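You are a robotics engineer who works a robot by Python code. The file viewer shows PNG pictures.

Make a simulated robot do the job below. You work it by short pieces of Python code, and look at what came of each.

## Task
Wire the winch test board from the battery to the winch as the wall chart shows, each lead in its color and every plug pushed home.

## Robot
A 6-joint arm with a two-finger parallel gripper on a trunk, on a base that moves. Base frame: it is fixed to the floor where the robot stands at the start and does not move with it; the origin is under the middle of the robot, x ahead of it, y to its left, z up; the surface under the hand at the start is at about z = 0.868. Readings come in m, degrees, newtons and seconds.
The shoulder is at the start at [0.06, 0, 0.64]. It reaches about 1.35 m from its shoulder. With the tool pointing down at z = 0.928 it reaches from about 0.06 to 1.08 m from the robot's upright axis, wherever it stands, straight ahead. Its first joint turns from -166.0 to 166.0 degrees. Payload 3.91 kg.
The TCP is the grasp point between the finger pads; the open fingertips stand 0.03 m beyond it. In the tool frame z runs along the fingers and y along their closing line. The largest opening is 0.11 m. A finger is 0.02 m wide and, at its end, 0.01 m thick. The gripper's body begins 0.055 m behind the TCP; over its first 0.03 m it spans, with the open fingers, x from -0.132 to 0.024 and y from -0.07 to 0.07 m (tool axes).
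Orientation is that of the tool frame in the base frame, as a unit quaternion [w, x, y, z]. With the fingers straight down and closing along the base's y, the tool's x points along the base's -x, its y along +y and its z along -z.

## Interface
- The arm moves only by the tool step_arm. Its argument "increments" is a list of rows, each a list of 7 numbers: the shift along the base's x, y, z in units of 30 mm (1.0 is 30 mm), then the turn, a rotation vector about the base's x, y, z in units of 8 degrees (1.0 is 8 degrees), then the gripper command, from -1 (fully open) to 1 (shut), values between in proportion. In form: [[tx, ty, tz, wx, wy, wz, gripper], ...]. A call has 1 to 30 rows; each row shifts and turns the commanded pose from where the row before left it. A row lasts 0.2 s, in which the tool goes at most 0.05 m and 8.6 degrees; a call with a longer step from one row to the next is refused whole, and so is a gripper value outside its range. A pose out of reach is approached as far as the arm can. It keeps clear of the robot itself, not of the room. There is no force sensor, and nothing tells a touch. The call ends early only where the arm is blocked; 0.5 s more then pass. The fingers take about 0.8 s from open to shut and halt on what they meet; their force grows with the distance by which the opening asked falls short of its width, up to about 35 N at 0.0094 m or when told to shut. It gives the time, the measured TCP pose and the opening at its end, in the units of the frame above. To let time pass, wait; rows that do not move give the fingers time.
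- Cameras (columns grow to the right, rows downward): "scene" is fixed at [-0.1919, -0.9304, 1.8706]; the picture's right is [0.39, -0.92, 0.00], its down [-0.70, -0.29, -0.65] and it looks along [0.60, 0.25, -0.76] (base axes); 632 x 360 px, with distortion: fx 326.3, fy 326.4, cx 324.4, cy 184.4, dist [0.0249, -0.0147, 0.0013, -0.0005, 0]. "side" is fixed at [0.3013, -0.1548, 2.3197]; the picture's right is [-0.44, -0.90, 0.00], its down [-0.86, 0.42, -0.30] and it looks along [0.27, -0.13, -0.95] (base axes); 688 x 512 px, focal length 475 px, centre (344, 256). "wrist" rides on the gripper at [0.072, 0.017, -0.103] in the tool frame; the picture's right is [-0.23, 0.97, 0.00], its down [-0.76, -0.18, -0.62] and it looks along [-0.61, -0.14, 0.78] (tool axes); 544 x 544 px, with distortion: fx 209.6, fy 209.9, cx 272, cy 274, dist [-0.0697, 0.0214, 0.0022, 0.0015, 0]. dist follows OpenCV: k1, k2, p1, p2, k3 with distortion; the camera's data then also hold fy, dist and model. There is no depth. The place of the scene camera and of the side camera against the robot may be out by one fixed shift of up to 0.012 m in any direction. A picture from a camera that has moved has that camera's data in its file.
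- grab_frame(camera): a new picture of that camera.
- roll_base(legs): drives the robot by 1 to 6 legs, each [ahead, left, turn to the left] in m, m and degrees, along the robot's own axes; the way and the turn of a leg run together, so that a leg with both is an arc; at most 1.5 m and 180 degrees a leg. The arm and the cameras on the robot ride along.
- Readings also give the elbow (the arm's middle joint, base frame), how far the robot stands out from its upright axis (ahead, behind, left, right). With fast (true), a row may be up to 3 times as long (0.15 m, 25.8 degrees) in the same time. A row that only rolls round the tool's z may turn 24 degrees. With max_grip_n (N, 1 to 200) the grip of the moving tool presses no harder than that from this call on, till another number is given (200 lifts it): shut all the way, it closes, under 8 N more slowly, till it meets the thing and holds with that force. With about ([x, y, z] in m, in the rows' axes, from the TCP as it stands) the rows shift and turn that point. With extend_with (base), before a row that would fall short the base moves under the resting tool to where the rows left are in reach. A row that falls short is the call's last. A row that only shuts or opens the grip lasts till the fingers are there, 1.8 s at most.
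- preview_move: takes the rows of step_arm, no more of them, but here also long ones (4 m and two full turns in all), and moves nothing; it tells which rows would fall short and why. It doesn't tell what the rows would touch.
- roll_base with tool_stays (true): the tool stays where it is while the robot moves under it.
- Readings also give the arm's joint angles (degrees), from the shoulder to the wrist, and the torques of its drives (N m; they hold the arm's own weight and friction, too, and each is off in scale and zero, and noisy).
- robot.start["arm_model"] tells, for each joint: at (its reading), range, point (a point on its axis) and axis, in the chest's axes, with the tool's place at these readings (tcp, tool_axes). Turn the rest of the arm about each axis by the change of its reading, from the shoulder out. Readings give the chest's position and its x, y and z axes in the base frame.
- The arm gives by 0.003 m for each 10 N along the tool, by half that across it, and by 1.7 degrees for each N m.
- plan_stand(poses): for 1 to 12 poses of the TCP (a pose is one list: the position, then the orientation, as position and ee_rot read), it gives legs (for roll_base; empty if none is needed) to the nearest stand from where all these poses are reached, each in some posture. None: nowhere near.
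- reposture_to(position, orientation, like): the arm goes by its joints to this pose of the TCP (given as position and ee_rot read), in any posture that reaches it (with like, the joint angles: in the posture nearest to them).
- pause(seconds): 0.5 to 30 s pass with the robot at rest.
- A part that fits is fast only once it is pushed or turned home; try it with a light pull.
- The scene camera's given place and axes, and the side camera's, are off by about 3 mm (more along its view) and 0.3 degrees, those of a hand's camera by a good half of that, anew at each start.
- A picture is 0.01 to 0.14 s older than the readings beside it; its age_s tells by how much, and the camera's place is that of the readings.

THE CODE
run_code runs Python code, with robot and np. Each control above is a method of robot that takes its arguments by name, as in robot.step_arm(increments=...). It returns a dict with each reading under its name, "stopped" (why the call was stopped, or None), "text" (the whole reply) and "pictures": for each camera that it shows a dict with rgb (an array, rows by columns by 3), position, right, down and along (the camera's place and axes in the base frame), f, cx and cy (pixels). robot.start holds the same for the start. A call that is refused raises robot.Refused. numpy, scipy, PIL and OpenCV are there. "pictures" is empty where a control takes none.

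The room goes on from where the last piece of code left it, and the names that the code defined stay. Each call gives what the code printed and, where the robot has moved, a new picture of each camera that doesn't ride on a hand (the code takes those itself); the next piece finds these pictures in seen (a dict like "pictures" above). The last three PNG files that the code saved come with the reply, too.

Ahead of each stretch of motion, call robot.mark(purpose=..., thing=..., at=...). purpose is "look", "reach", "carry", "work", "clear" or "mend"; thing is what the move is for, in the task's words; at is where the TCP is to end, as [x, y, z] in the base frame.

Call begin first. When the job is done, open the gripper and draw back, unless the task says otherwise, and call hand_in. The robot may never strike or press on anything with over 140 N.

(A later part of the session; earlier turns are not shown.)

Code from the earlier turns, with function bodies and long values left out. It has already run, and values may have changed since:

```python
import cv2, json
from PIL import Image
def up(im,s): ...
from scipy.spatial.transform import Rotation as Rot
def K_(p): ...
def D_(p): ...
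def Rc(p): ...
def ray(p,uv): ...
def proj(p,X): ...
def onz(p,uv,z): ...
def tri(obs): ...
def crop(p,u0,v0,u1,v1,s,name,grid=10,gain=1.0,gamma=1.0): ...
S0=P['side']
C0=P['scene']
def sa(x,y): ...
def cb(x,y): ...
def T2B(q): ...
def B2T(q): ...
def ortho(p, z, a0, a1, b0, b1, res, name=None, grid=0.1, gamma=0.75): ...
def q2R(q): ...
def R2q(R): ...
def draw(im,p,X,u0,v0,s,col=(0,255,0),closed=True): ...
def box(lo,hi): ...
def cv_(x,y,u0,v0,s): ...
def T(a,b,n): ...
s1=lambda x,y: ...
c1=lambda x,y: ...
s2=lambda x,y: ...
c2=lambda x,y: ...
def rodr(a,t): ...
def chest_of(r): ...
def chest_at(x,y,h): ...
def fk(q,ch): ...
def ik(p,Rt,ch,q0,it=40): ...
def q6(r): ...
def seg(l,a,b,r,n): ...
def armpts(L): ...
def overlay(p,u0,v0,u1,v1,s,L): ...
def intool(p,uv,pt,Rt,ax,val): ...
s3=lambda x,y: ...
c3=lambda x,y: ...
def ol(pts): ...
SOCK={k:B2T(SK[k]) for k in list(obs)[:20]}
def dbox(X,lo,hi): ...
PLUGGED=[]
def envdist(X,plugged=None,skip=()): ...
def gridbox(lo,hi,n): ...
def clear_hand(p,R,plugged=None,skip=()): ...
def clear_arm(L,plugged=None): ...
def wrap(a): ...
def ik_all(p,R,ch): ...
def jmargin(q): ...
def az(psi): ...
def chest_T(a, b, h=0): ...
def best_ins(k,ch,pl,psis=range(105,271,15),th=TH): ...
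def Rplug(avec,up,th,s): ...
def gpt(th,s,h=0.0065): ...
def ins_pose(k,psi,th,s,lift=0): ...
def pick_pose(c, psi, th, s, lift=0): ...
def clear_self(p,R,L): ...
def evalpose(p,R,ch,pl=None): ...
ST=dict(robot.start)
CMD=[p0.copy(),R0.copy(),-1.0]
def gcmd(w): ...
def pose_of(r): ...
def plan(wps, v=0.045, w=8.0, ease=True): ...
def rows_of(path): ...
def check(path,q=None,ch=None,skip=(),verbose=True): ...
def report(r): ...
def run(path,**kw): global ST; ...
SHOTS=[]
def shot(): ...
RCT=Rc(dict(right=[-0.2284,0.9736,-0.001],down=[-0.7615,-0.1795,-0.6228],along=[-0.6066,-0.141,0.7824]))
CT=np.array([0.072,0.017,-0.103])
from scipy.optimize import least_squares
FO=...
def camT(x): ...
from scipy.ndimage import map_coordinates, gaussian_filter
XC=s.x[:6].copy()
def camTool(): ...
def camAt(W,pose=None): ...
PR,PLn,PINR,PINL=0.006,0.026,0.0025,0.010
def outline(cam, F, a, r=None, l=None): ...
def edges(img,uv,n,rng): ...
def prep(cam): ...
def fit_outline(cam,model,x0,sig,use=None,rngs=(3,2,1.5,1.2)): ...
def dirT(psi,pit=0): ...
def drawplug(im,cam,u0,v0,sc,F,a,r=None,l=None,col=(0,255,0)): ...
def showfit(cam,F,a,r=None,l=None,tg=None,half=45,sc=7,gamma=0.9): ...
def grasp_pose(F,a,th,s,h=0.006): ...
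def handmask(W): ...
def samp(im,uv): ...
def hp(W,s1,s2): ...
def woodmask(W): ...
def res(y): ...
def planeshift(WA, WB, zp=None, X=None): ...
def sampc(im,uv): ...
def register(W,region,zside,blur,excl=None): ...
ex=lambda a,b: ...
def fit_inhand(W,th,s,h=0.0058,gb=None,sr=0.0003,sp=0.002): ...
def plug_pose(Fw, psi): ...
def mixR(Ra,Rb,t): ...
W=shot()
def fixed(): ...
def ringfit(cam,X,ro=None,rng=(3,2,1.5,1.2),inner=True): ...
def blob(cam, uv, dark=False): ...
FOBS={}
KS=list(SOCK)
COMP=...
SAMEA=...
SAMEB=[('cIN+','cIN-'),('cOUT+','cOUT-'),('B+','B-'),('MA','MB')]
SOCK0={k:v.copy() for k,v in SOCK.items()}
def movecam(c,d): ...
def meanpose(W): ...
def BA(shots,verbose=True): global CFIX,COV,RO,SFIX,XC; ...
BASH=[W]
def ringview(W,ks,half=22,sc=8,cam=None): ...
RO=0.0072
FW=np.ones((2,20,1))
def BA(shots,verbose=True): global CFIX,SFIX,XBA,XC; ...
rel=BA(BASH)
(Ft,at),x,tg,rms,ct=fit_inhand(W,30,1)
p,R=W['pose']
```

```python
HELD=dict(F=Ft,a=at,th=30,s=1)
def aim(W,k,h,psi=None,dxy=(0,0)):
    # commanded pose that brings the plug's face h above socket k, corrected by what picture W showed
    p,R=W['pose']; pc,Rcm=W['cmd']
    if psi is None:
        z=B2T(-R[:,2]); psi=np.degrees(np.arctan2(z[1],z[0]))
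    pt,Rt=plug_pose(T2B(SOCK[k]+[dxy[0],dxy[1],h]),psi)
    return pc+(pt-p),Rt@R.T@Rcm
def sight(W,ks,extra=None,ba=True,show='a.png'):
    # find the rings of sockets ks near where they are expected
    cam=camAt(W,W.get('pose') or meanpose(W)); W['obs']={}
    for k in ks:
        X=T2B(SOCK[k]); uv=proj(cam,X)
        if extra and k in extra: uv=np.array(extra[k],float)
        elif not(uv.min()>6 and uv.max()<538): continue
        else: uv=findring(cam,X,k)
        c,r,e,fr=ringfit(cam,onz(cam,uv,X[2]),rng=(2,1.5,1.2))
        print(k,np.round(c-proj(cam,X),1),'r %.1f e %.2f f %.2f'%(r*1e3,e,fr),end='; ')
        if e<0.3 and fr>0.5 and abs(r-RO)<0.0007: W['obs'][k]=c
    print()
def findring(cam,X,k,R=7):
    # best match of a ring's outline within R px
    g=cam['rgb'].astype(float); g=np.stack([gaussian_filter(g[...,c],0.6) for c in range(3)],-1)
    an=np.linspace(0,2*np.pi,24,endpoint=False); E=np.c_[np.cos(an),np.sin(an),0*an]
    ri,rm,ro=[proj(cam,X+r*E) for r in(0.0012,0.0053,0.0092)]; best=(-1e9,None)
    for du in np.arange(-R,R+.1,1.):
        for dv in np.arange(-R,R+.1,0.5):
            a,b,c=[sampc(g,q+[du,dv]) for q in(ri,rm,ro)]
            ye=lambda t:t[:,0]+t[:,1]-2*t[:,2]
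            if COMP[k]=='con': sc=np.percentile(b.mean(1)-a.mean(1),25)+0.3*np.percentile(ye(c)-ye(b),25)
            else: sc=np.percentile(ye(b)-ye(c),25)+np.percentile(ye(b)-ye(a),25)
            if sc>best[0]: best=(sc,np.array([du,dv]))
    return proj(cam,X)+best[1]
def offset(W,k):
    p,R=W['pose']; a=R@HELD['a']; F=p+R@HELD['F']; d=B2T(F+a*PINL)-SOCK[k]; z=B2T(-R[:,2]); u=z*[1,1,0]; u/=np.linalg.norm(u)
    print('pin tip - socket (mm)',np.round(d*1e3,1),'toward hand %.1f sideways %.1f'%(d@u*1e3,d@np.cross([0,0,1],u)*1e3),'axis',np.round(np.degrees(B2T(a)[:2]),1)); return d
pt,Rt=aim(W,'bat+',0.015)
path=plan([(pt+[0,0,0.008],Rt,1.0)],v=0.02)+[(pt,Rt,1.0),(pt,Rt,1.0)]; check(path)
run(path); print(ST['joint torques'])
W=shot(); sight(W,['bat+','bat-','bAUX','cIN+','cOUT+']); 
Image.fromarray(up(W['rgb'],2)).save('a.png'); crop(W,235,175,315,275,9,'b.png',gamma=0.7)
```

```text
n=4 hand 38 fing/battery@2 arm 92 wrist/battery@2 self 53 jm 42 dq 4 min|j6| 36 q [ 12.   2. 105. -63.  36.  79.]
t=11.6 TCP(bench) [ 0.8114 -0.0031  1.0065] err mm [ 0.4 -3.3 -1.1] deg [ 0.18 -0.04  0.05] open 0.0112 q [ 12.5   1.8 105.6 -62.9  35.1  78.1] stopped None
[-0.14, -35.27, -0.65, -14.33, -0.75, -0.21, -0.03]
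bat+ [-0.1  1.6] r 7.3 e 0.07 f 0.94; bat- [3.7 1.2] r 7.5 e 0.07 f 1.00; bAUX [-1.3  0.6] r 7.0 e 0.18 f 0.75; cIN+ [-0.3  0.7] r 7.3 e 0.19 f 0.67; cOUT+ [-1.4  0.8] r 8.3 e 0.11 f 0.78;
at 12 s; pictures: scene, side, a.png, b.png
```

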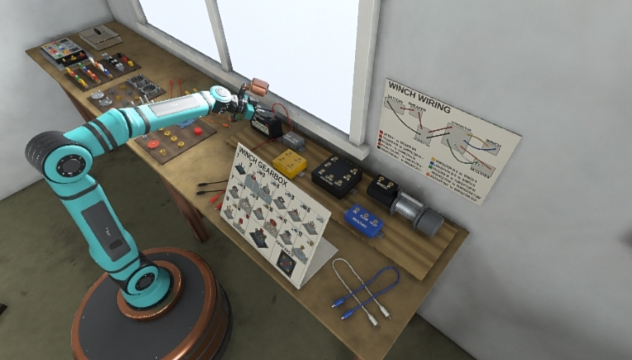

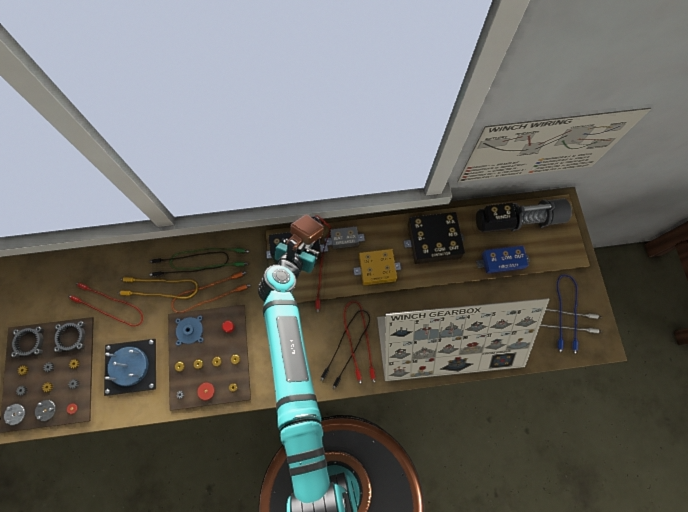

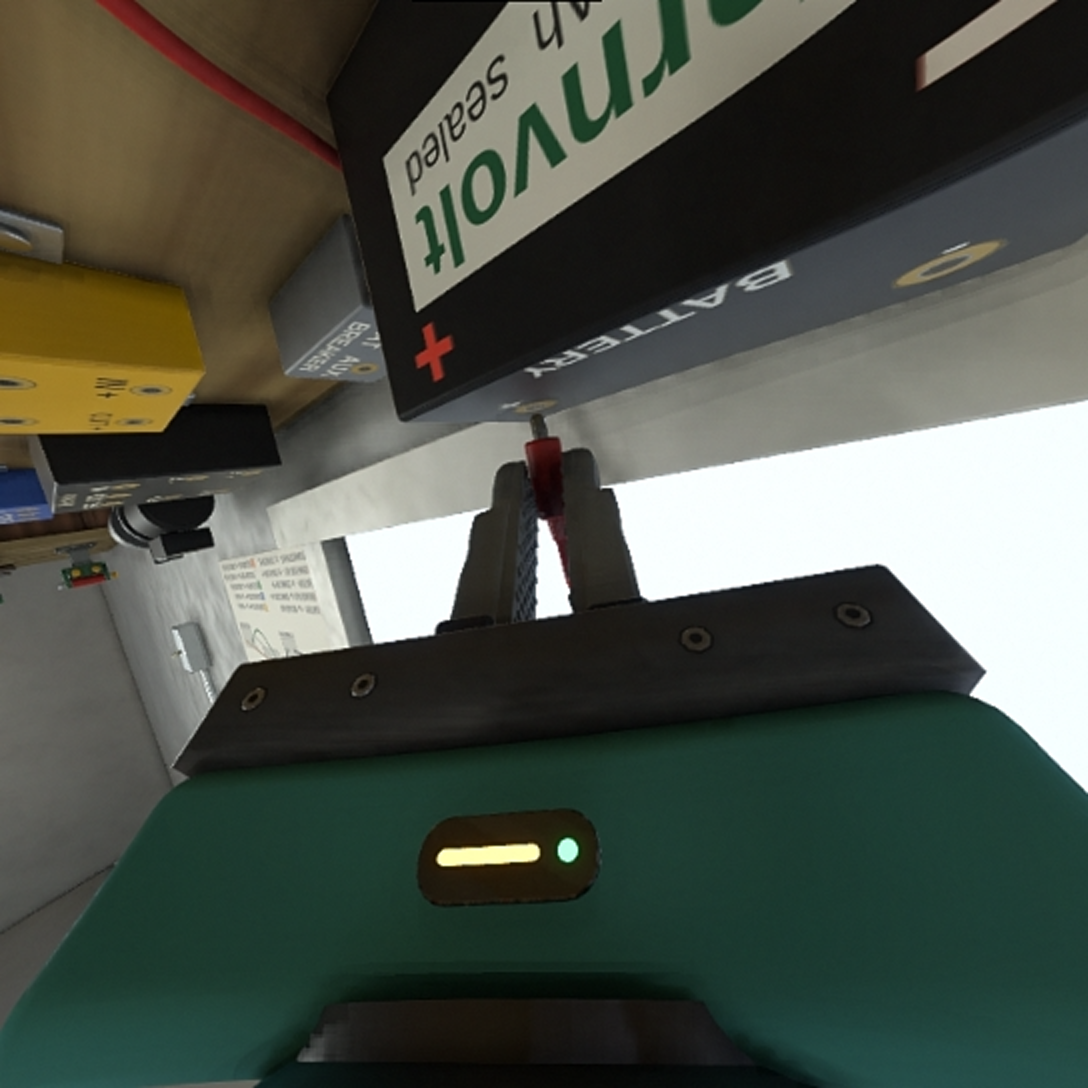

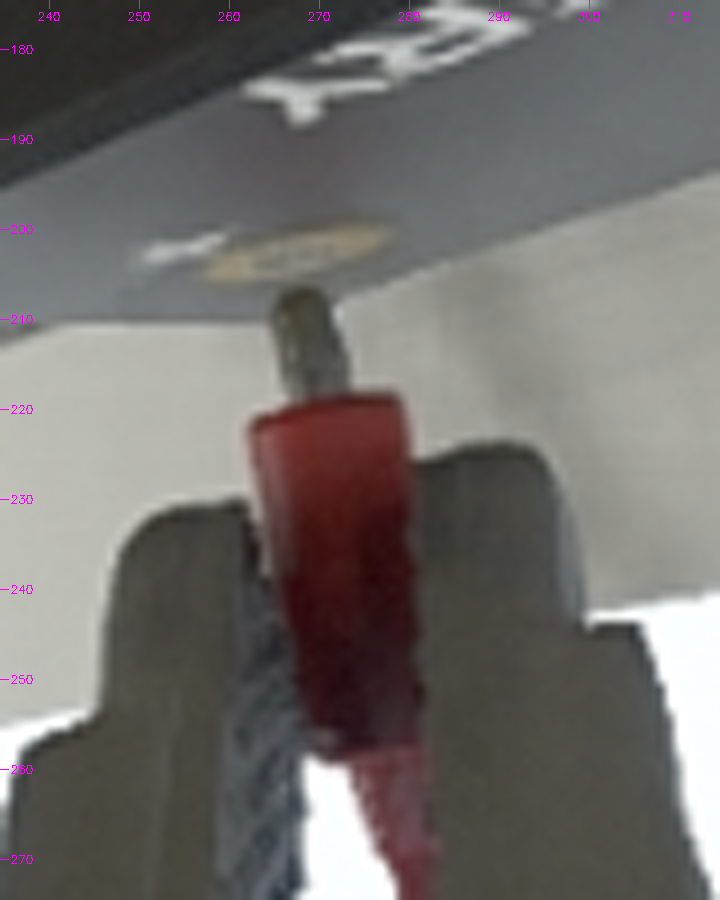

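```python
BASH.append(W); rel=BA(BASH); print(rel('bat+'))
(Ft,at),x,tg,rms,ct=fit_inhand(W,30,1); print(Ft,at,x,rms); HELD.update(F=Ft,a=at)
offset(W,'bat+'); print(SOCK['bat+'],B2T(W['pose'][0]-W['cmd'][0]))
```

```text
rms 0.49 side [-0.7  0.6  0.5] [-0.08 -0.02 -0.03] scene [ 1.3 -1.  -1.7] [-0.02 -0.   -0.07] mount [-0.  -1.6  0.7] [ 0.17  0.15 -0.26] yaw 0.08
shot 6 d [-0.7  0.3  0.6] [0.09 0.08 0.03] {'bat+': (0.0, 0.0), 'bat-': (0.5, 0.2), 'bAUX': (-0.5, 0.0), 'cIN+': (0.4, -0.1), 'cOUT+': (0.3, -0.1)}
shot 7 d [ 0.7 -0.3 -0.6] [-0.01 -0.06 -0.06] {'bat+': (-0.0, -0.0), 'bat-': (-0.1, 0.0), 'bAUX': (0.4, -0.0), 'cIN+': (-0.5, 0.1)}
[0.7635 0.5464 0.2127]
[0.0124 0.0002 0.036 ] [ 0.8661 -0.0002  0.4999] [ 0.0191  0.0002 -0.0002 -0.0002 -0.0001] 0.36315736350160815
pin tip - socket (mm) [ 2.1 -1.6  1.6] toward hand -2.6 sideways 0.4 axis [ 0.4 -0. ]
[ 0.832  -0.0128  0.9662] [ 0.0012 -0.0024 -0.0011]
at 12 s; pictures: none, as the robot has not moved
```

```python
pt,Rt=aim(W,'bat+',0.012)
run([(pt,Rt,1.0),(pt,Rt,1.0)])
W=shot(); sight(W,['bat+','bat-','bAUX','cIN+','cOUT+']); BASH.append(W); rel=BA(BASH); offset(W,'bat+'); print(B2T(W['pose'][0]-W['cmd'][0]),ST['joint torques'])
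```

```text
t=12.4 TCP(bench) [0.8102 0.     1.0079] err mm [ 1.1 -1.8 -0.2] deg [-0.12 -0.01  0.  ] open 0.0112 q [ 12.3   1.8 105.6 -62.6  35.6  77.5] stopped None
bat+ [0.2 2.7] r 7.5 e 0.08 f 0.92; bat- [2.7 3.7] r 7.6 e 0.06 f 0.97; bAUX [-0.1  1.5] r 7.2 e 0.08 f 0.75; cIN+ [0.2 1.7] r 7.3 e 0.18 f 0.69; cOUT+ [-1.8  1.6] r 7.5 e 0.12 f 0.67; 
rms 0.60 side [-1.2  0.7  0.3] [-0.05 -0.06 -0.1 ] scene [ 1.2 -0.3 -2.2] [ 0.03 -0.   -0.12] mount [-0.3 -2.   0.5] [ 0.03  0.27 -0.31] yaw -0.15
shot 6 d [-1.   0.4  1.4] [0.13 0.07 0.  ] {'bat+': (-0.0, 0.0), 'bat-': (0.8, 0.3), 'bAUX': (-0.4, -0.0), 'cIN+': (0.7, -0.1), 'cOUT+': (0.0, -0.1)}
shot 7 d [ 0.3 -0.1  0. ] [ 0.01 -0.08 -0.01] {'bat+': (-0.0, -0.0), 'bat-': (-0.1, -0.0), 'bAUX': (0.3, -0.0), 'cIN+': (-0.4, 0.1)}
shot 8 d [ 0.7 -0.3 -1.3] [-0.    0.05  0.05] {'bat+': (0.1, -0.1), 'bat-': (-0.1, 0.1), 'bAUX': (-0.0, 0.0), 'cIN+': (-0.8, -0.0), 'cOUT+': (0.7, 0.0)}
pin tip - socket (mm) [0.2 0.4 1.1] toward hand 0.1 sideways -0.4 axis [-0.2 -0.3]
[ 0.0012 -0.0017 -0.0015] [0.8, -35.46, -0.7, -14.77, -0.86, -0.19, -0.06]
at 12 s; pictures: scene, side
```

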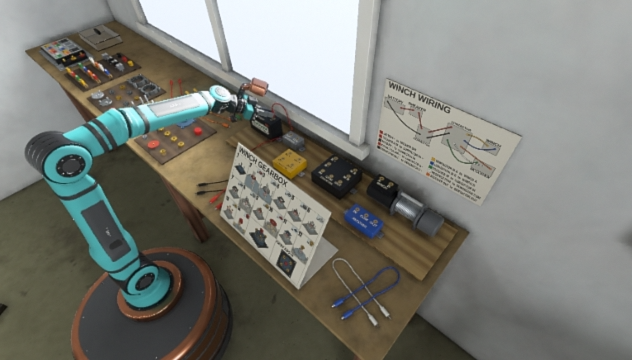

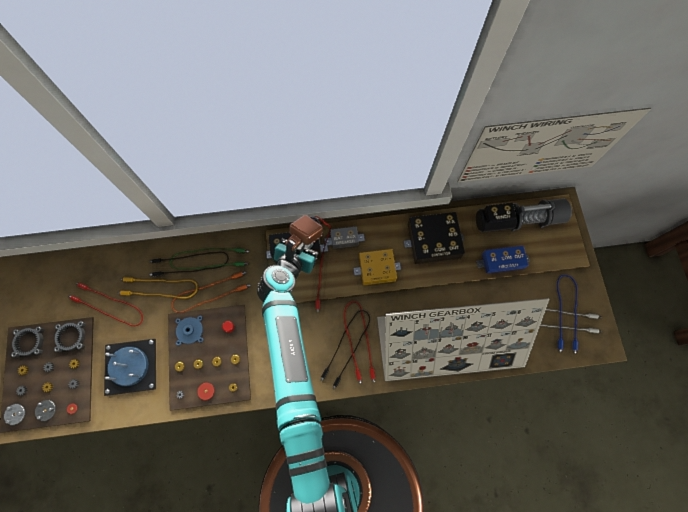

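```python
def down(steps,g=1.0):
    p=CMD[0].copy(); out=[]
    for d in steps: p=p+[0,0,-d]; out.append((p,CMD[1],g))
    return out
robot.mark(purpose='work',thing='press red plug home in battery +',at=[float(v) for v in CMD[0]-[0,0,0.013]])
run(down([0.004,0.004,0.003,0.002,0])); print(ST['joint torques'])
W=shot(); crop(W,235,175,315,275,9,'b.png',gamma=0.7)
def track(W,ks):
    # hand pose from the rings alone, map and mount held fixed
    sight(W,ks); mp=meanpose(W); kk=list(W['obs']); XS=T2B(np.array([SOCK[k] for k in kk])); uv=np.array([W['obs'][k] for k in kk]); sg=0.2+0.3*(np.linalg.norm(uv-[272,274],axis=1)/280)**4
    ps=lambda x:(mp[0]+x[:3],Rot.from_rotvec(x[3:]).as_matrix()@mp[1])
    s_=least_squares(lambda x:np.r_[((proj(camAt(W,ps(x)),XS)-uv)/sg[:,None]).ravel(),x[:3]/0.002,x[3:]/np.radians(0.15)],np.zeros(6),x_scale=1e-3,loss='soft_l1'); W['pose']=ps(s_.x)
    print('track d',np.round(B2T(s_.x[:3])*1e3,1),'res',np.round(np.abs(s_.fun[:-6]).max(),1),'pose-cmd',np.round(B2T(W['pose'][0]-W['cmd'][0])*1e3,1))
track(W,['bat-','bAUX','cIN+','cOUT+','cIN-']); offset(W,'bat+'); print(fit_inhand(W,30,1)[1])
```

```text
t=13.9 TCP(bench) [ 0.8096 -0.0001  0.9966] err mm [ 0.5 -1.9  1.5] deg [-0.41 -0.34  0.02] open 0.0111 q [ 12.2   2.  106.7 -65.1  35.1  80.3] stopped None
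[0.84, -29.71, -0.23, -10.74, 0.04, 0.1, -0.04]
bat- [-0.   0.1] r 7.2 e 0.08 f 0.94; bAUX [-0.1 -0.2] r 6.9 e 0.18 f 0.75; cIN+ [ 0.4 -0.2] r 7.4 e 0.20 f 0.67; cOUT+ [ 0.2 -0.4] r 7.8 e 0.08 f 0.75; cIN- [1.6 0.6] r 7.1 e 0.16 f 0.39; 
track d [-0.1  0.1  0.1] res 0.9 pose-cmd [ 0.2 -1.4  1.2]
pin tip - socket (mm) [-0.5  0.5 -9. ] toward hand 0.7 sideways -0.1 axis [ 0.3 -0.6]
[ 0.0176  0.0001 -0.0004 -0.0004 -0.    ]
at 14 s; pictures: scene, side, b.png
```

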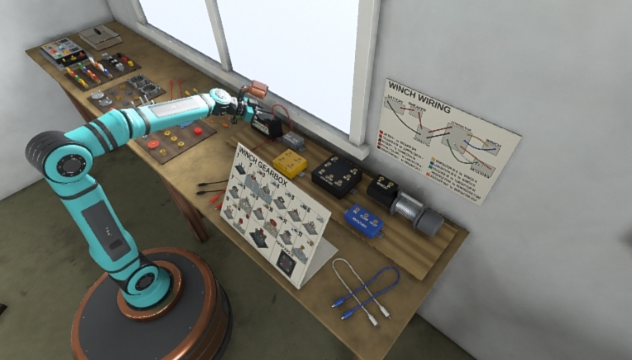

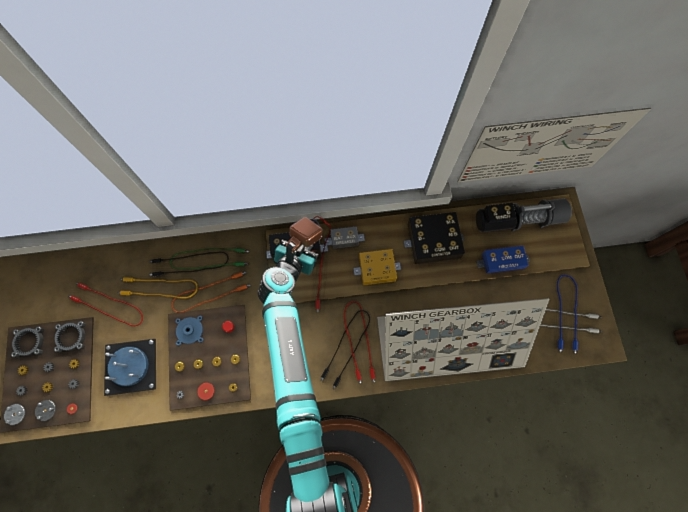

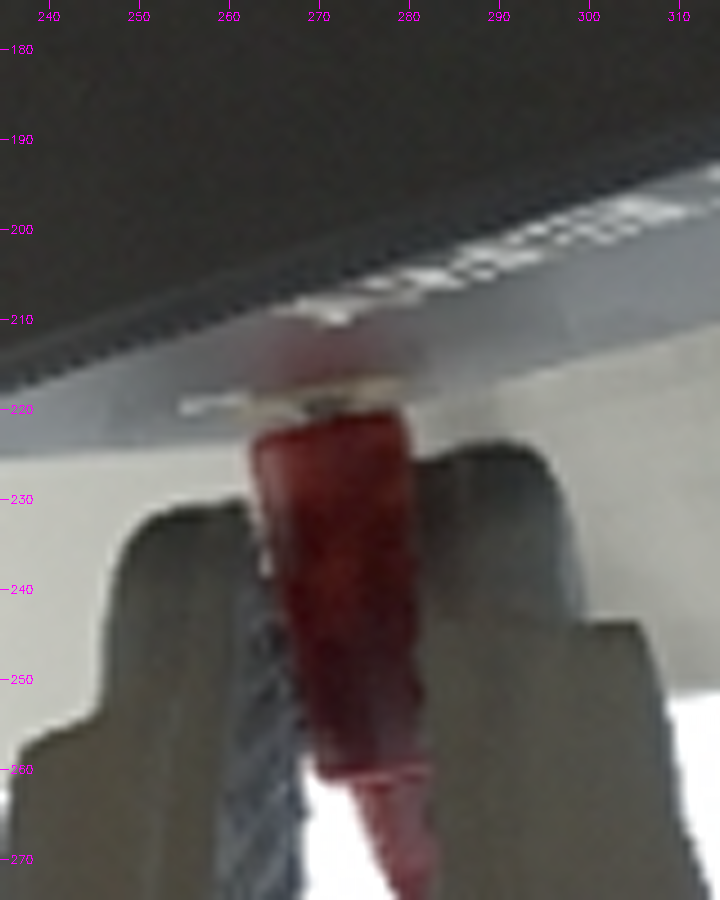

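```python
run(down([0.002,0.002,0])); print(ST['joint torques'])
W=shot(); crop(W,235,175,315,275,9,'b.png',gamma=0.7)
track(W,['bat-','bAUX','cIN+','cOUT+']); offset(W,'bat+'); print(fit_inhand(W,30,1,gb=0.017)[1])
```

```text
t=14.7 TCP(bench) [ 0.8092 -0.0001  0.9934] err mm [ 0.1 -1.9  2.3] deg [-0.26 -0.42 -0.06] open 0.0111 q [ 12.1   2.  107.  -65.5  34.9  81. ] stopped None
[-2.55, -27.13, 0.01, -9.86, 0.5, -0.39, -0.02]
bat- [-1.3 -1.6] r 6.7 e 0.09 f 0.94; bAUX [-0.1 -0.6] r 7.1 e 0.12 f 0.56; cIN+ [ 0.1 -0.6] r 7.2 e 0.19 f 0.75; cOUT+ [-1.2 -0.6] r 7.0 e 0.19 f 0.78; 
track d [-0.4  0.2  0.8] res 3.5 pose-cmd [-0.4 -0.9  2.3]
pin tip - socket (mm) [ -1.2   1.1 -11.9] toward hand 1.5 sideways -0.4 axis [ 0.3 -0.4]
[ 0.0162  0.0004  0.0002 -0.0005  0.    ]
at 15 s; pictures: scene, side, b.png
```

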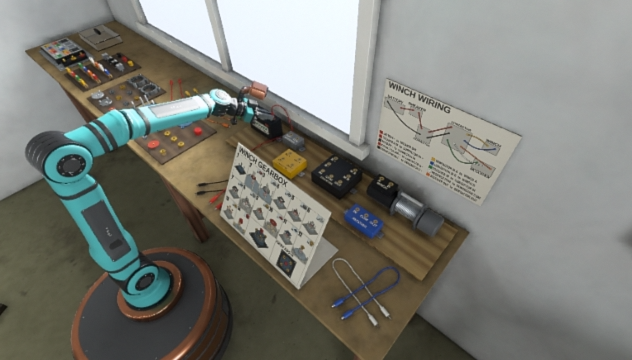

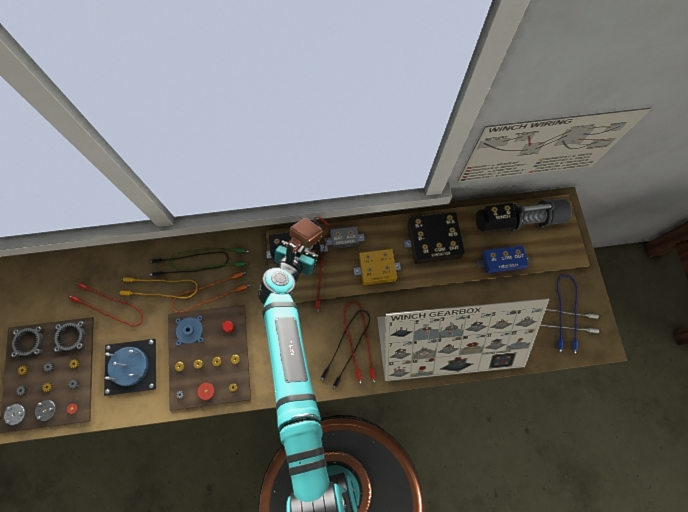

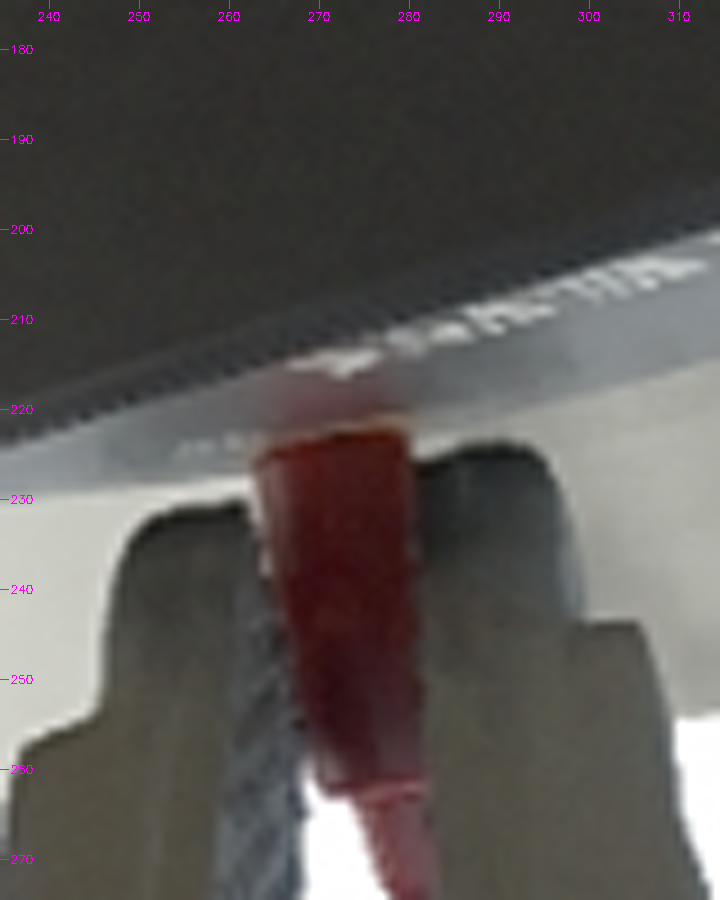

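```python
run(down([0.0025,0])); print(ST['joint torques'])
W=shot(); 
Image.fromarray(np.hstack([crop(w,250,205,295,275,12,None,gamma=0.6,grid=5) for w in SHOTS[-3:]])).save('b.png')
track(W,['bat-','bAUX','cIN+','cOUT+']); offset(W,'bat+'); print(fit_inhand(W,30,1,gb=0.015)[1])
```

```text
t=15.2 TCP(bench) [0.8089 0.0008 0.9922] err mm [-0.2 -1.   3.6] deg [-0.52 -0.49 -0.05] open 0.011 q [ 12.    2.1 107.1 -66.1  35.1  81.5] stopped None
[-1.4, -25.79, -0.22, -8.42, 1.05, -0.19, -0.16]
bat- [ 0.9 -2.8] r 6.6 e 0.09 f 0.92; bAUX [-0.1 -0.2] r 7.1 e 0.12 f 0.72; cIN+ [ 1.2 -0.3] r 7.2 e 0.19 f 0.47; cOUT+ [ 1.1 -0.2] r 7.9 e 0.14 f 0.89; 
track d [ 0.3 -0.4  0.7] res 0.3 pose-cmd [ 0.4 -1.1  3.5]
pin tip - socket (mm) [ -0.4   0.8 -13.3] toward hand 0.7 sideways -0.5 axis [ 0.3 -0.5]
[ 0.0154 -0.0004  0.0001 -0.0005 -0.    ]
at 15 s; pictures: scene, side, b.png
```

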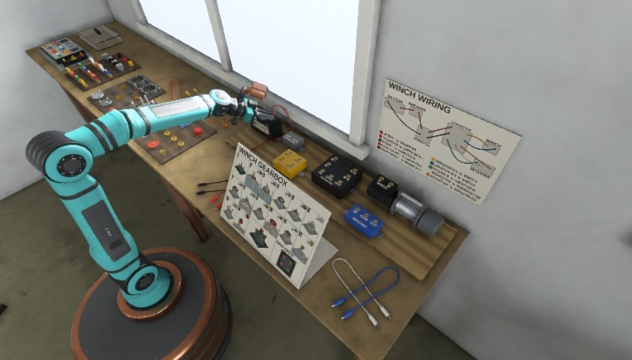

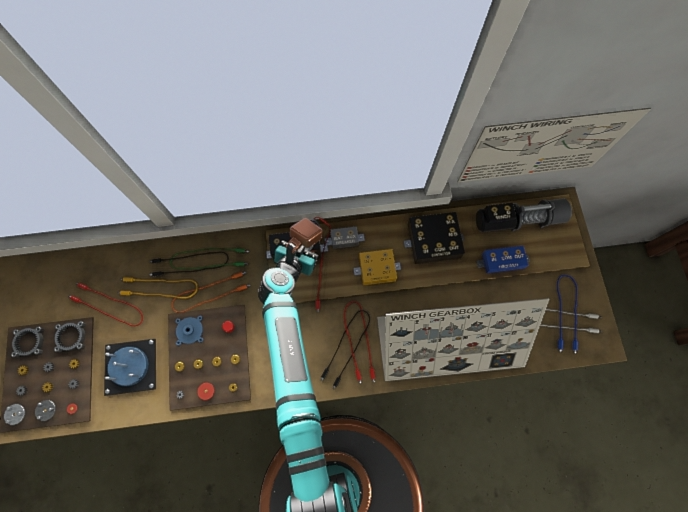

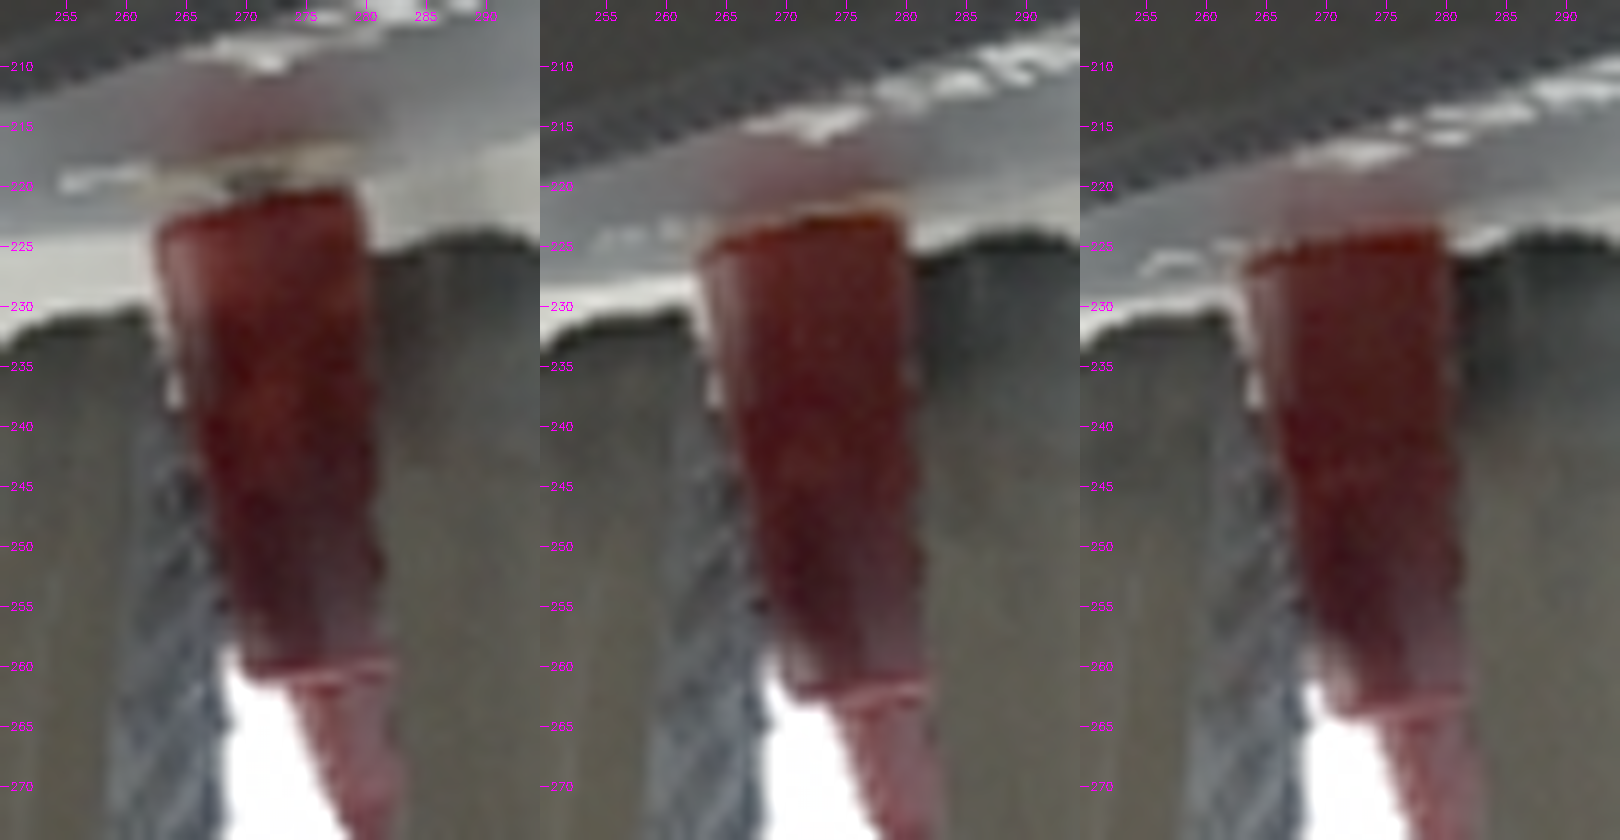

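```python
robot.mark(purpose='work',thing='light pull on red plug in battery +',at=[float(v) for v in CMD[0]+[0,0,0.008]])
run(down([-0.004,-0.004,0])); print(ST['joint torques'])
W=shot(); 
Image.fromarray(np.hstack([crop(w,250,205,295,275,12,None,gamma=0.6,grid=5) for w in SHOTS[-2:]])).save('b.png')
track(W,['bat-','bAUX','cIN+','cOUT+']); offset(W,'bat+'); print(fit_inhand(W,30,1,gb=0.017)[1])
```

```text
t=16.1 TCP(bench) [0.8094 0.0005 0.9923] err mm [ 0.3 -1.3 -4.3] deg [-0.01  0.49 -0.1 ] open 0.0111 q [ 12.2   2.1 106.7 -63.6  35.3  79.2] stopped None
[-2.14, -41.35, -0.54, -17.69, -1.86, -0.85, 0.05]
bat- [0.6 4.2] r 8.0 e 0.08 f 0.97; bAUX [-0.1  1.5] r 7.4 e 0.09 f 0.72; cIN+ [0.7 1.5] r 7.4 e 0.22 f 0.75; cOUT+ [1.  2.3] r 7.3 e 0.10 f 0.61; 
track d [-0.5  1.4 -0.9] res 2.6 pose-cmd [-0.2  0.5 -3.9]
pin tip - socket (mm) [ -1.6   2.7 -13.1] toward hand 2.7 sideways -1.5 axis [-0.7 -0. ]
[ 0.0146 -0.     -0.0004 -0.0001 -0.0001]
at 16 s; pictures: scene, side, b.png
```

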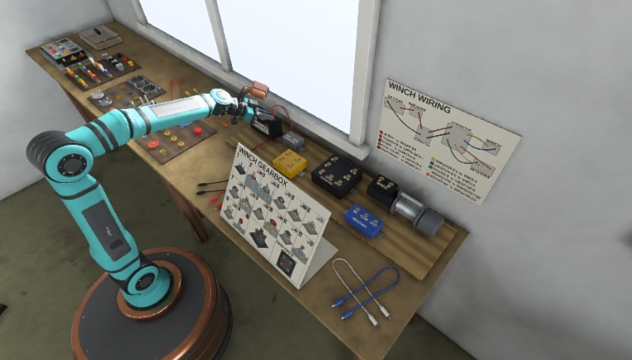

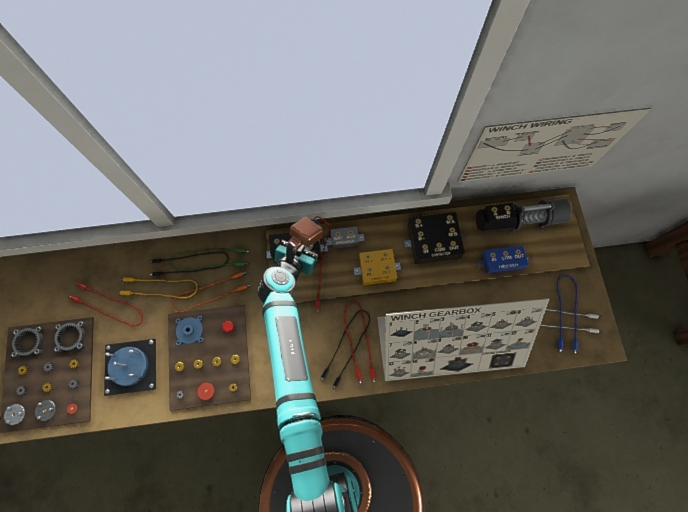

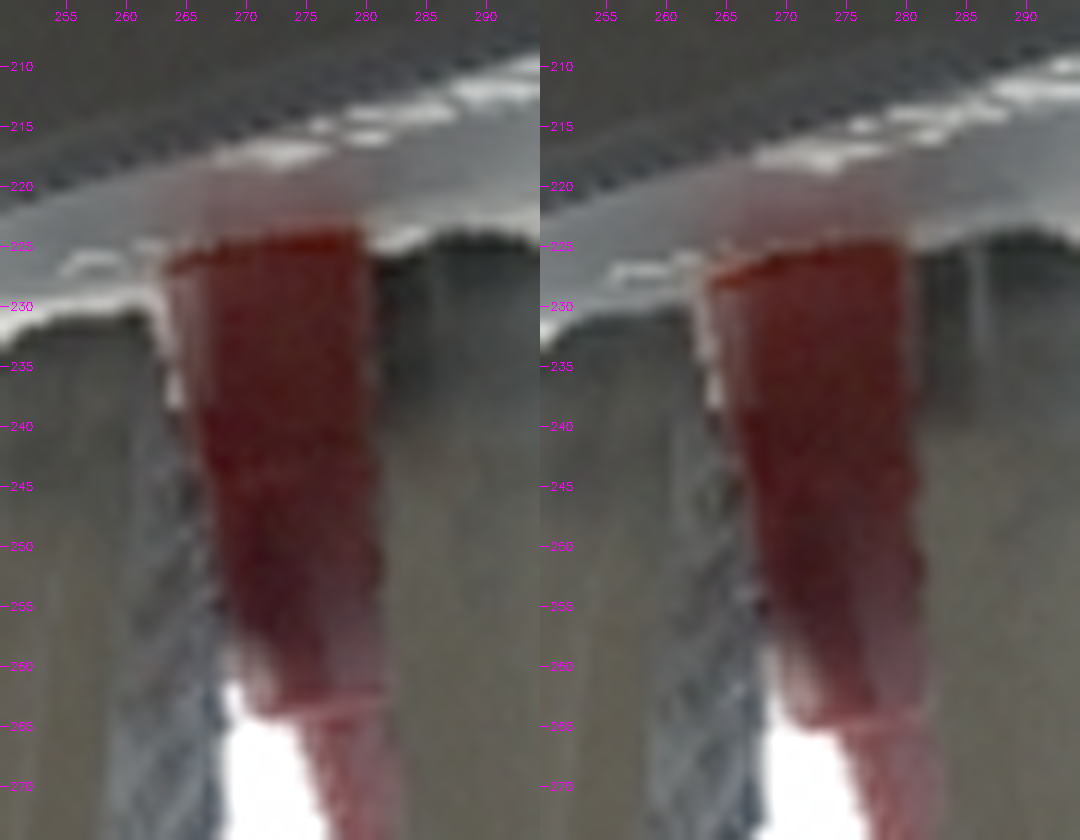

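```python
PLUGGED.append('bat+')
p,R=CMD[0]+[0,0,-0.003],CMD[1]; g=gcmd(0.03)
robot.mark(purpose='clear',thing='red plug in battery +',at=[float(v) for v in p-R[:,2]*0.09])
run([(p,R,gcmd(0.012)),(p,R,g)])
path=plan([(p-R[:,2]*0.04,R,g),(p-R[:,2]*0.09+[0,0,0.02],R,g)],v=0.03); check(path); run(path)
W=shot(); S1,C1=fixed()
i1=crop(C1,200,55,320,175,7,None,gamma=0.8);i2=crop(S1,250,200,370,320,7,None,gamma=0.8)
Image.fromarray(np.hstack([i1,i2])).save('a.png'); Image.fromarray(up(W['rgb'],2)).save('b.png')
```

```text
t=16.8 TCP(bench) [0.8083 0.0001 0.9911] err mm [-0.8 -1.7 -2.5] deg [-0.   -0.03 -0.18] open 0.0302 q [ 12.1   1.9 107.  -64.7  35.   80.4] stopped None
n=5 hand 30 fing/battery@0 arm 95 wrist/battery@0 self 52 jm 39 dq 2 min|j6| 36 q [  7.  -5. 107. -59.  42.  75.]
t=18.2 TCP(bench) [0.7427 0.0374 1.057 ] err mm [ 1.  -3.4 -1.6] deg [ 0.04 -0.03 -0.04] open 0.0302 q [  7.3  -4.9 107.3 -58.9  42.2  74.7] stopped None
at 18 s; pictures: scene, side, a.png, b.png
```

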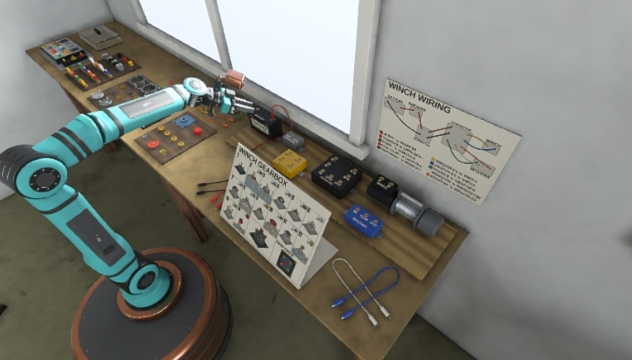

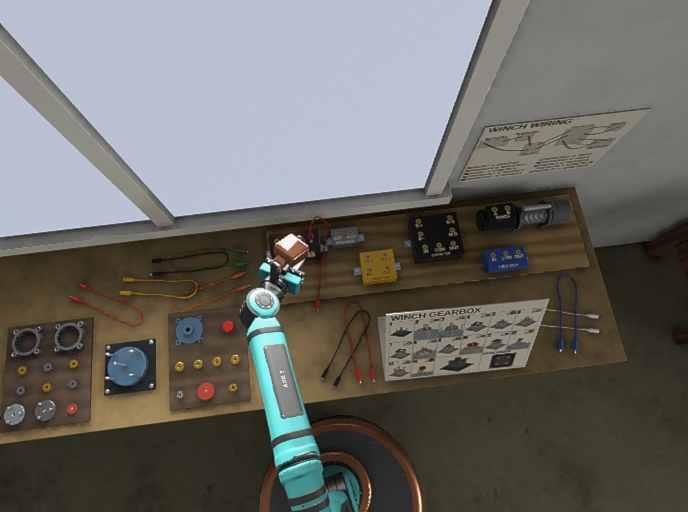

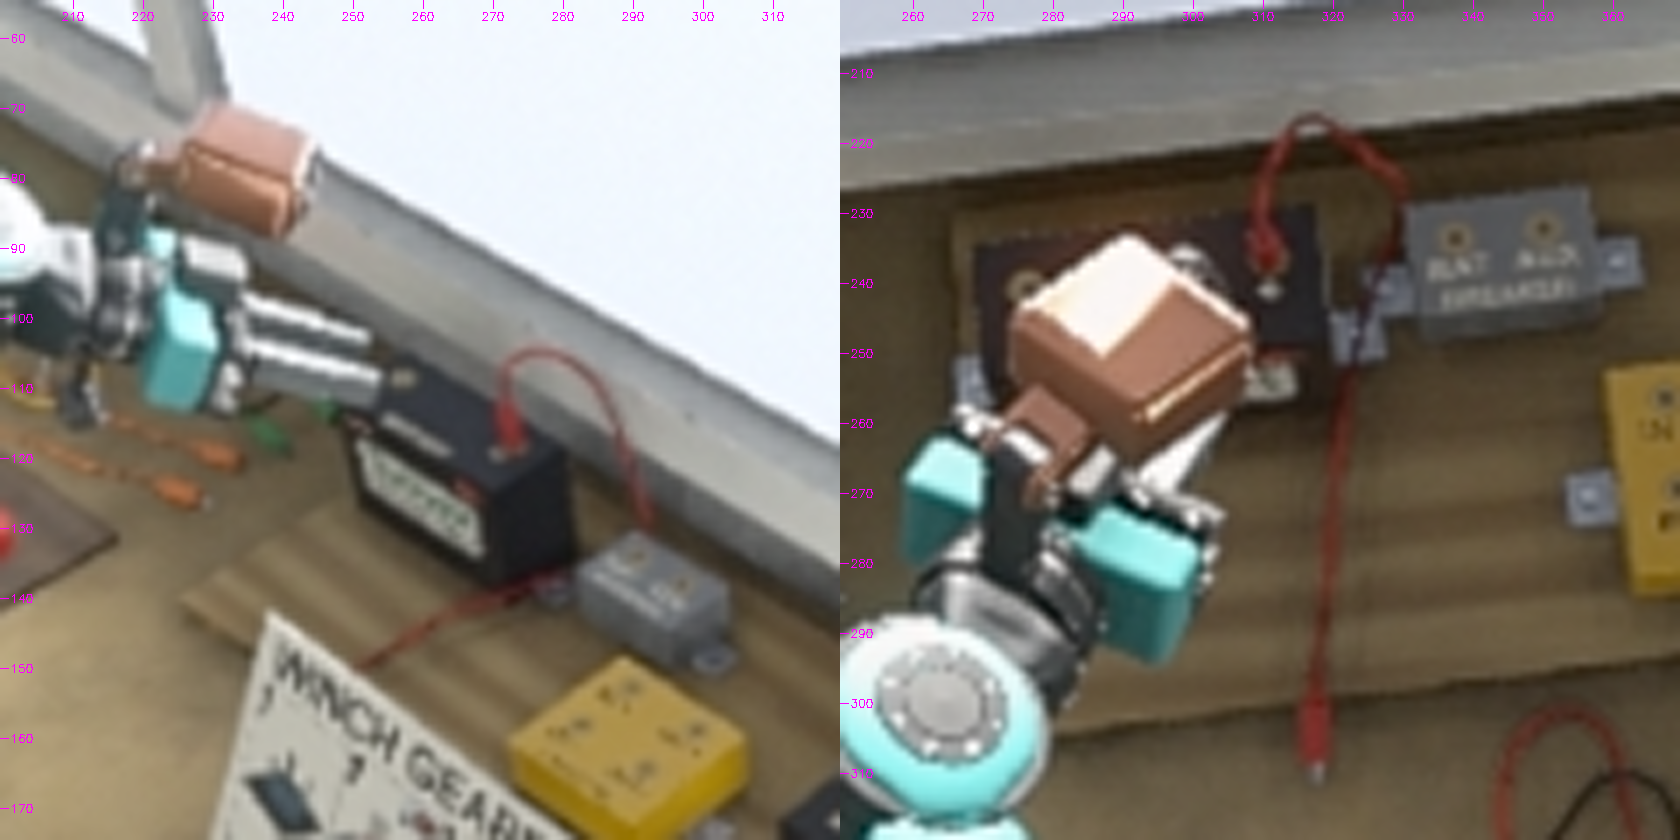

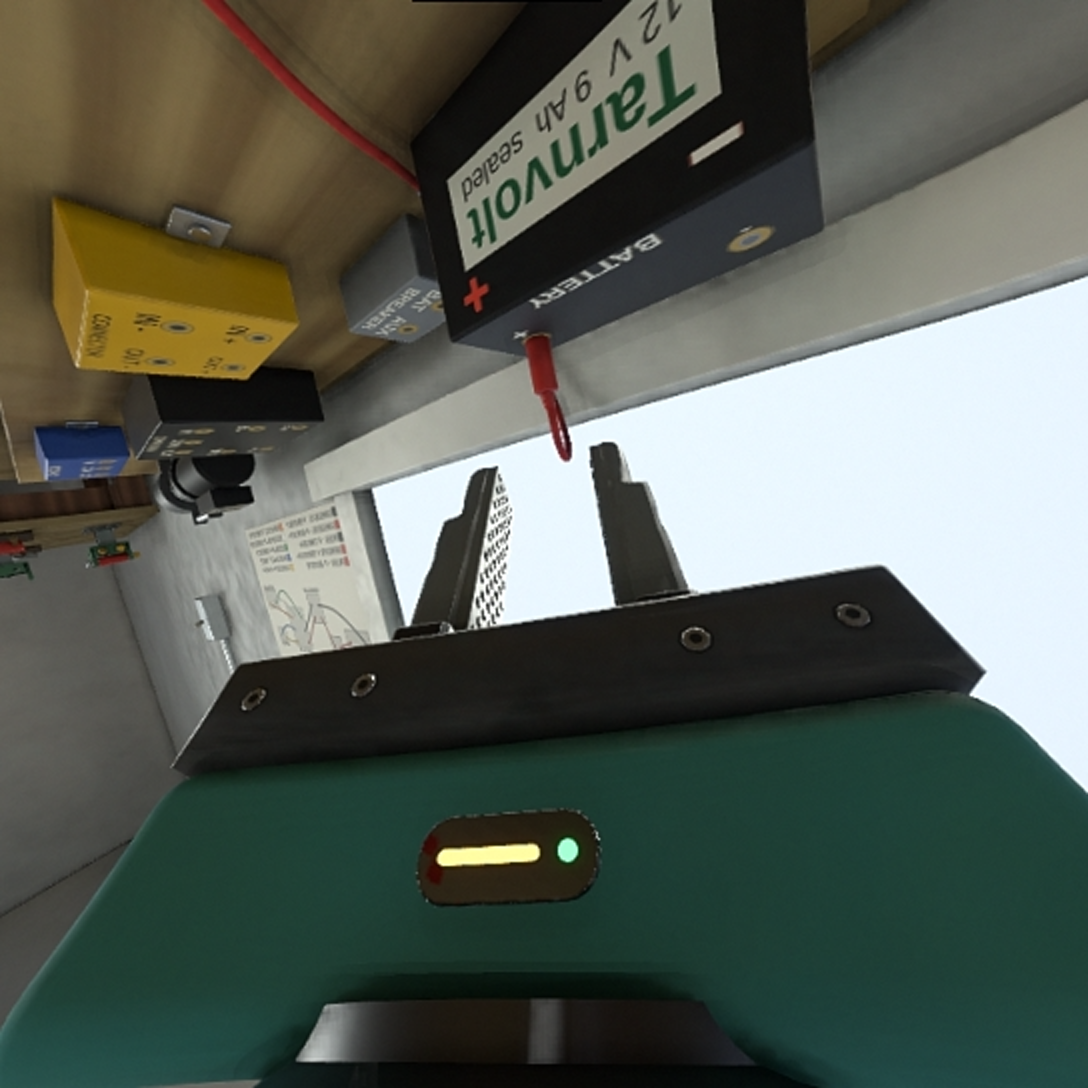

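```python
sight(W,['bat-','bAUX','cIN+','cOUT+','cIN-','cOUT-']); BASH.append(W); rel=BA(BASH)
for k in KS: print(k,SOCK[k],end='; ')
print()
def Sfix(S): return dict(SFIX,rgb=S['rgb'])
def Cfix(C): return dict(CFIX,rgb=C['rgb'])
Sx=Sfix(S0)
def corners(z,pts): 
    q=B2T(onz(Sx,np.array([sa(*t) for t in pts]),z)); return np.round(q[:,:2],3).tolist()
zt={COMP[k]:SOCK[k][2] for k in KS}
print('bat',corners(zt['bat'],[(72,252),(314,221),(325,320),(76,350)]))
print('brk',corners(zt['brk'],[(377,223),(510,208),(520,288),(385,303)]))
print('con',corners(zt['con'],[(521,341),(689,320),(711,464),(537,485)]))
print('ktr',corners(zt['ktr'],[(772,163),(1003,136),(1048,338),(803,367)]))
print('win',corners(zt['win'],[(1155,105),(1290,90),(1310,163),(1172,180)]))
print('rec',corners(zt['rec'],[(1143,327),(1345,303),(1369,400),(1165,425)]))
print('board',corners(0.872,[(55,225),(1568,47),(1675,403),(84,600)]))
ortho(Sfix(S1),0.872,0.55,0.75,-0.12,0.08,0.00025,'a.png',grid=0.02)
```

```text
bat- [-1.5  0.9] r 7.4 e 0.08 f 1.00; bAUX [-0.4  0.5] r 6.8 e 0.07 f 0.67; cIN+ [0.5 0.4] r 7.0 e 0.12 f 0.67; cOUT+ [0.1 0.2] r 8.1 e 0.11 f 0.83; cIN- [0.4 1.5] r 7.3 e 0.14 f 0.81; cOUT- [1.6 0.7] r 7.1 e 0.13 f 0.64; 
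rms 0.66 side [-0.4  0.7 -0.6] [-0.09 -0.04 -0.05] scene [ 1.8 -0.7 -2. ] [-0.   -0.01 -0.08] mount [ 0.  -1.8  0.7] [ 0.08  0.14 -0.26] yaw 0.01
shot 7 d [ 0.4 -0.4  0.2] [ 0.01 -0.07  0.01] {'bat+': (-0.0, -0.0), 'bat-': (-0.1, 0.0), 'bAUX': (0.3, -0.0), 'cIN+': (-0.3, 0.1)}
shot 8 d [ 0.8 -0.7 -1.2] [-0.    0.05  0.05] {'bat+': (0.1, -0.1), 'bat-': (-0.1, 0.1), 'bAUX': (-0.1, 0.0), 'cIN+': (-0.6, 0.0), 'cOUT+': (1.1, -0.0)}
shot 13 d [-0.2  1.  -0.3] [ 0.02 -0.06 -0.12] {'bat-': (-0.1, -0.0), 'bAUX': (0.2, -0.0), 'cIN+': (-0.2, 0.3), 'cIN-': (0.4, -0.4), 'cOUT-': (-0.4, 0.1)}
bat- [0.832  0.0915 0.9669]; bat+ [ 0.832  -0.0131  0.9669]; bBAT [ 0.8525 -0.0963  0.9095]; bAUX [ 0.8525 -0.1367  0.9095]; cIN+ [ 0.7657 -0.1796  0.9121]; cOUT+ [ 0.7656 -0.2338  0.9121]; cIN- [ 0.7234 -0.1796  0.9121]; cOUT- [ 0.7234 -0.2338  0.9121]; B+ [ 0.8574 -0.3523  0.9269]; B- [ 0.8151 -0.3523  0.9269]; MA [ 0.8574 -0.4528  0.9269]; MB [ 0.8151 -0.4528  0.9269]; kIN [ 0.771  -0.3584  0.9269]; kCOM [ 0.771  -0.4026  0.9269]; kOUT [ 0.771  -0.4468  0.9269]; wA [ 0.8463 -0.5779  0.9813]; wB [ 0.8463 -0.618   0.9813]; rIN [ 0.7235 -0.5683  0.9084]; rCOM [ 0.7235 -0.6085  0.9084]; rOUT [ 0.7236 -0.6486  0.9084]; 
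bat [[0.853, 0.112], [0.855, -0.035], [0.791, -0.035], [0.791, 0.115]]
brk [[0.871, -0.074], [0.871, -0.159], [0.816, -0.159], [0.817, -0.073]]
con [[0.781, -0.154], [0.782, -0.26], [0.688, -0.259], [0.688, -0.152]]
ktr [[0.874, -0.326], [0.874, -0.475], [0.738, -0.476], [0.738, -0.323]]
win [[0.861, -0.554], [0.861, -0.639], [0.812, -0.64], [0.812, -0.554]]
rec [[0.743, -0.542], [0.743, -0.672], [0.679, -0.671], [0.679, -0.542]]
board [[0.91, 0.133], [0.911, -0.878], [0.662, -0.88], [0.66, 0.134]]
at 18 s; pictures: a.png
```

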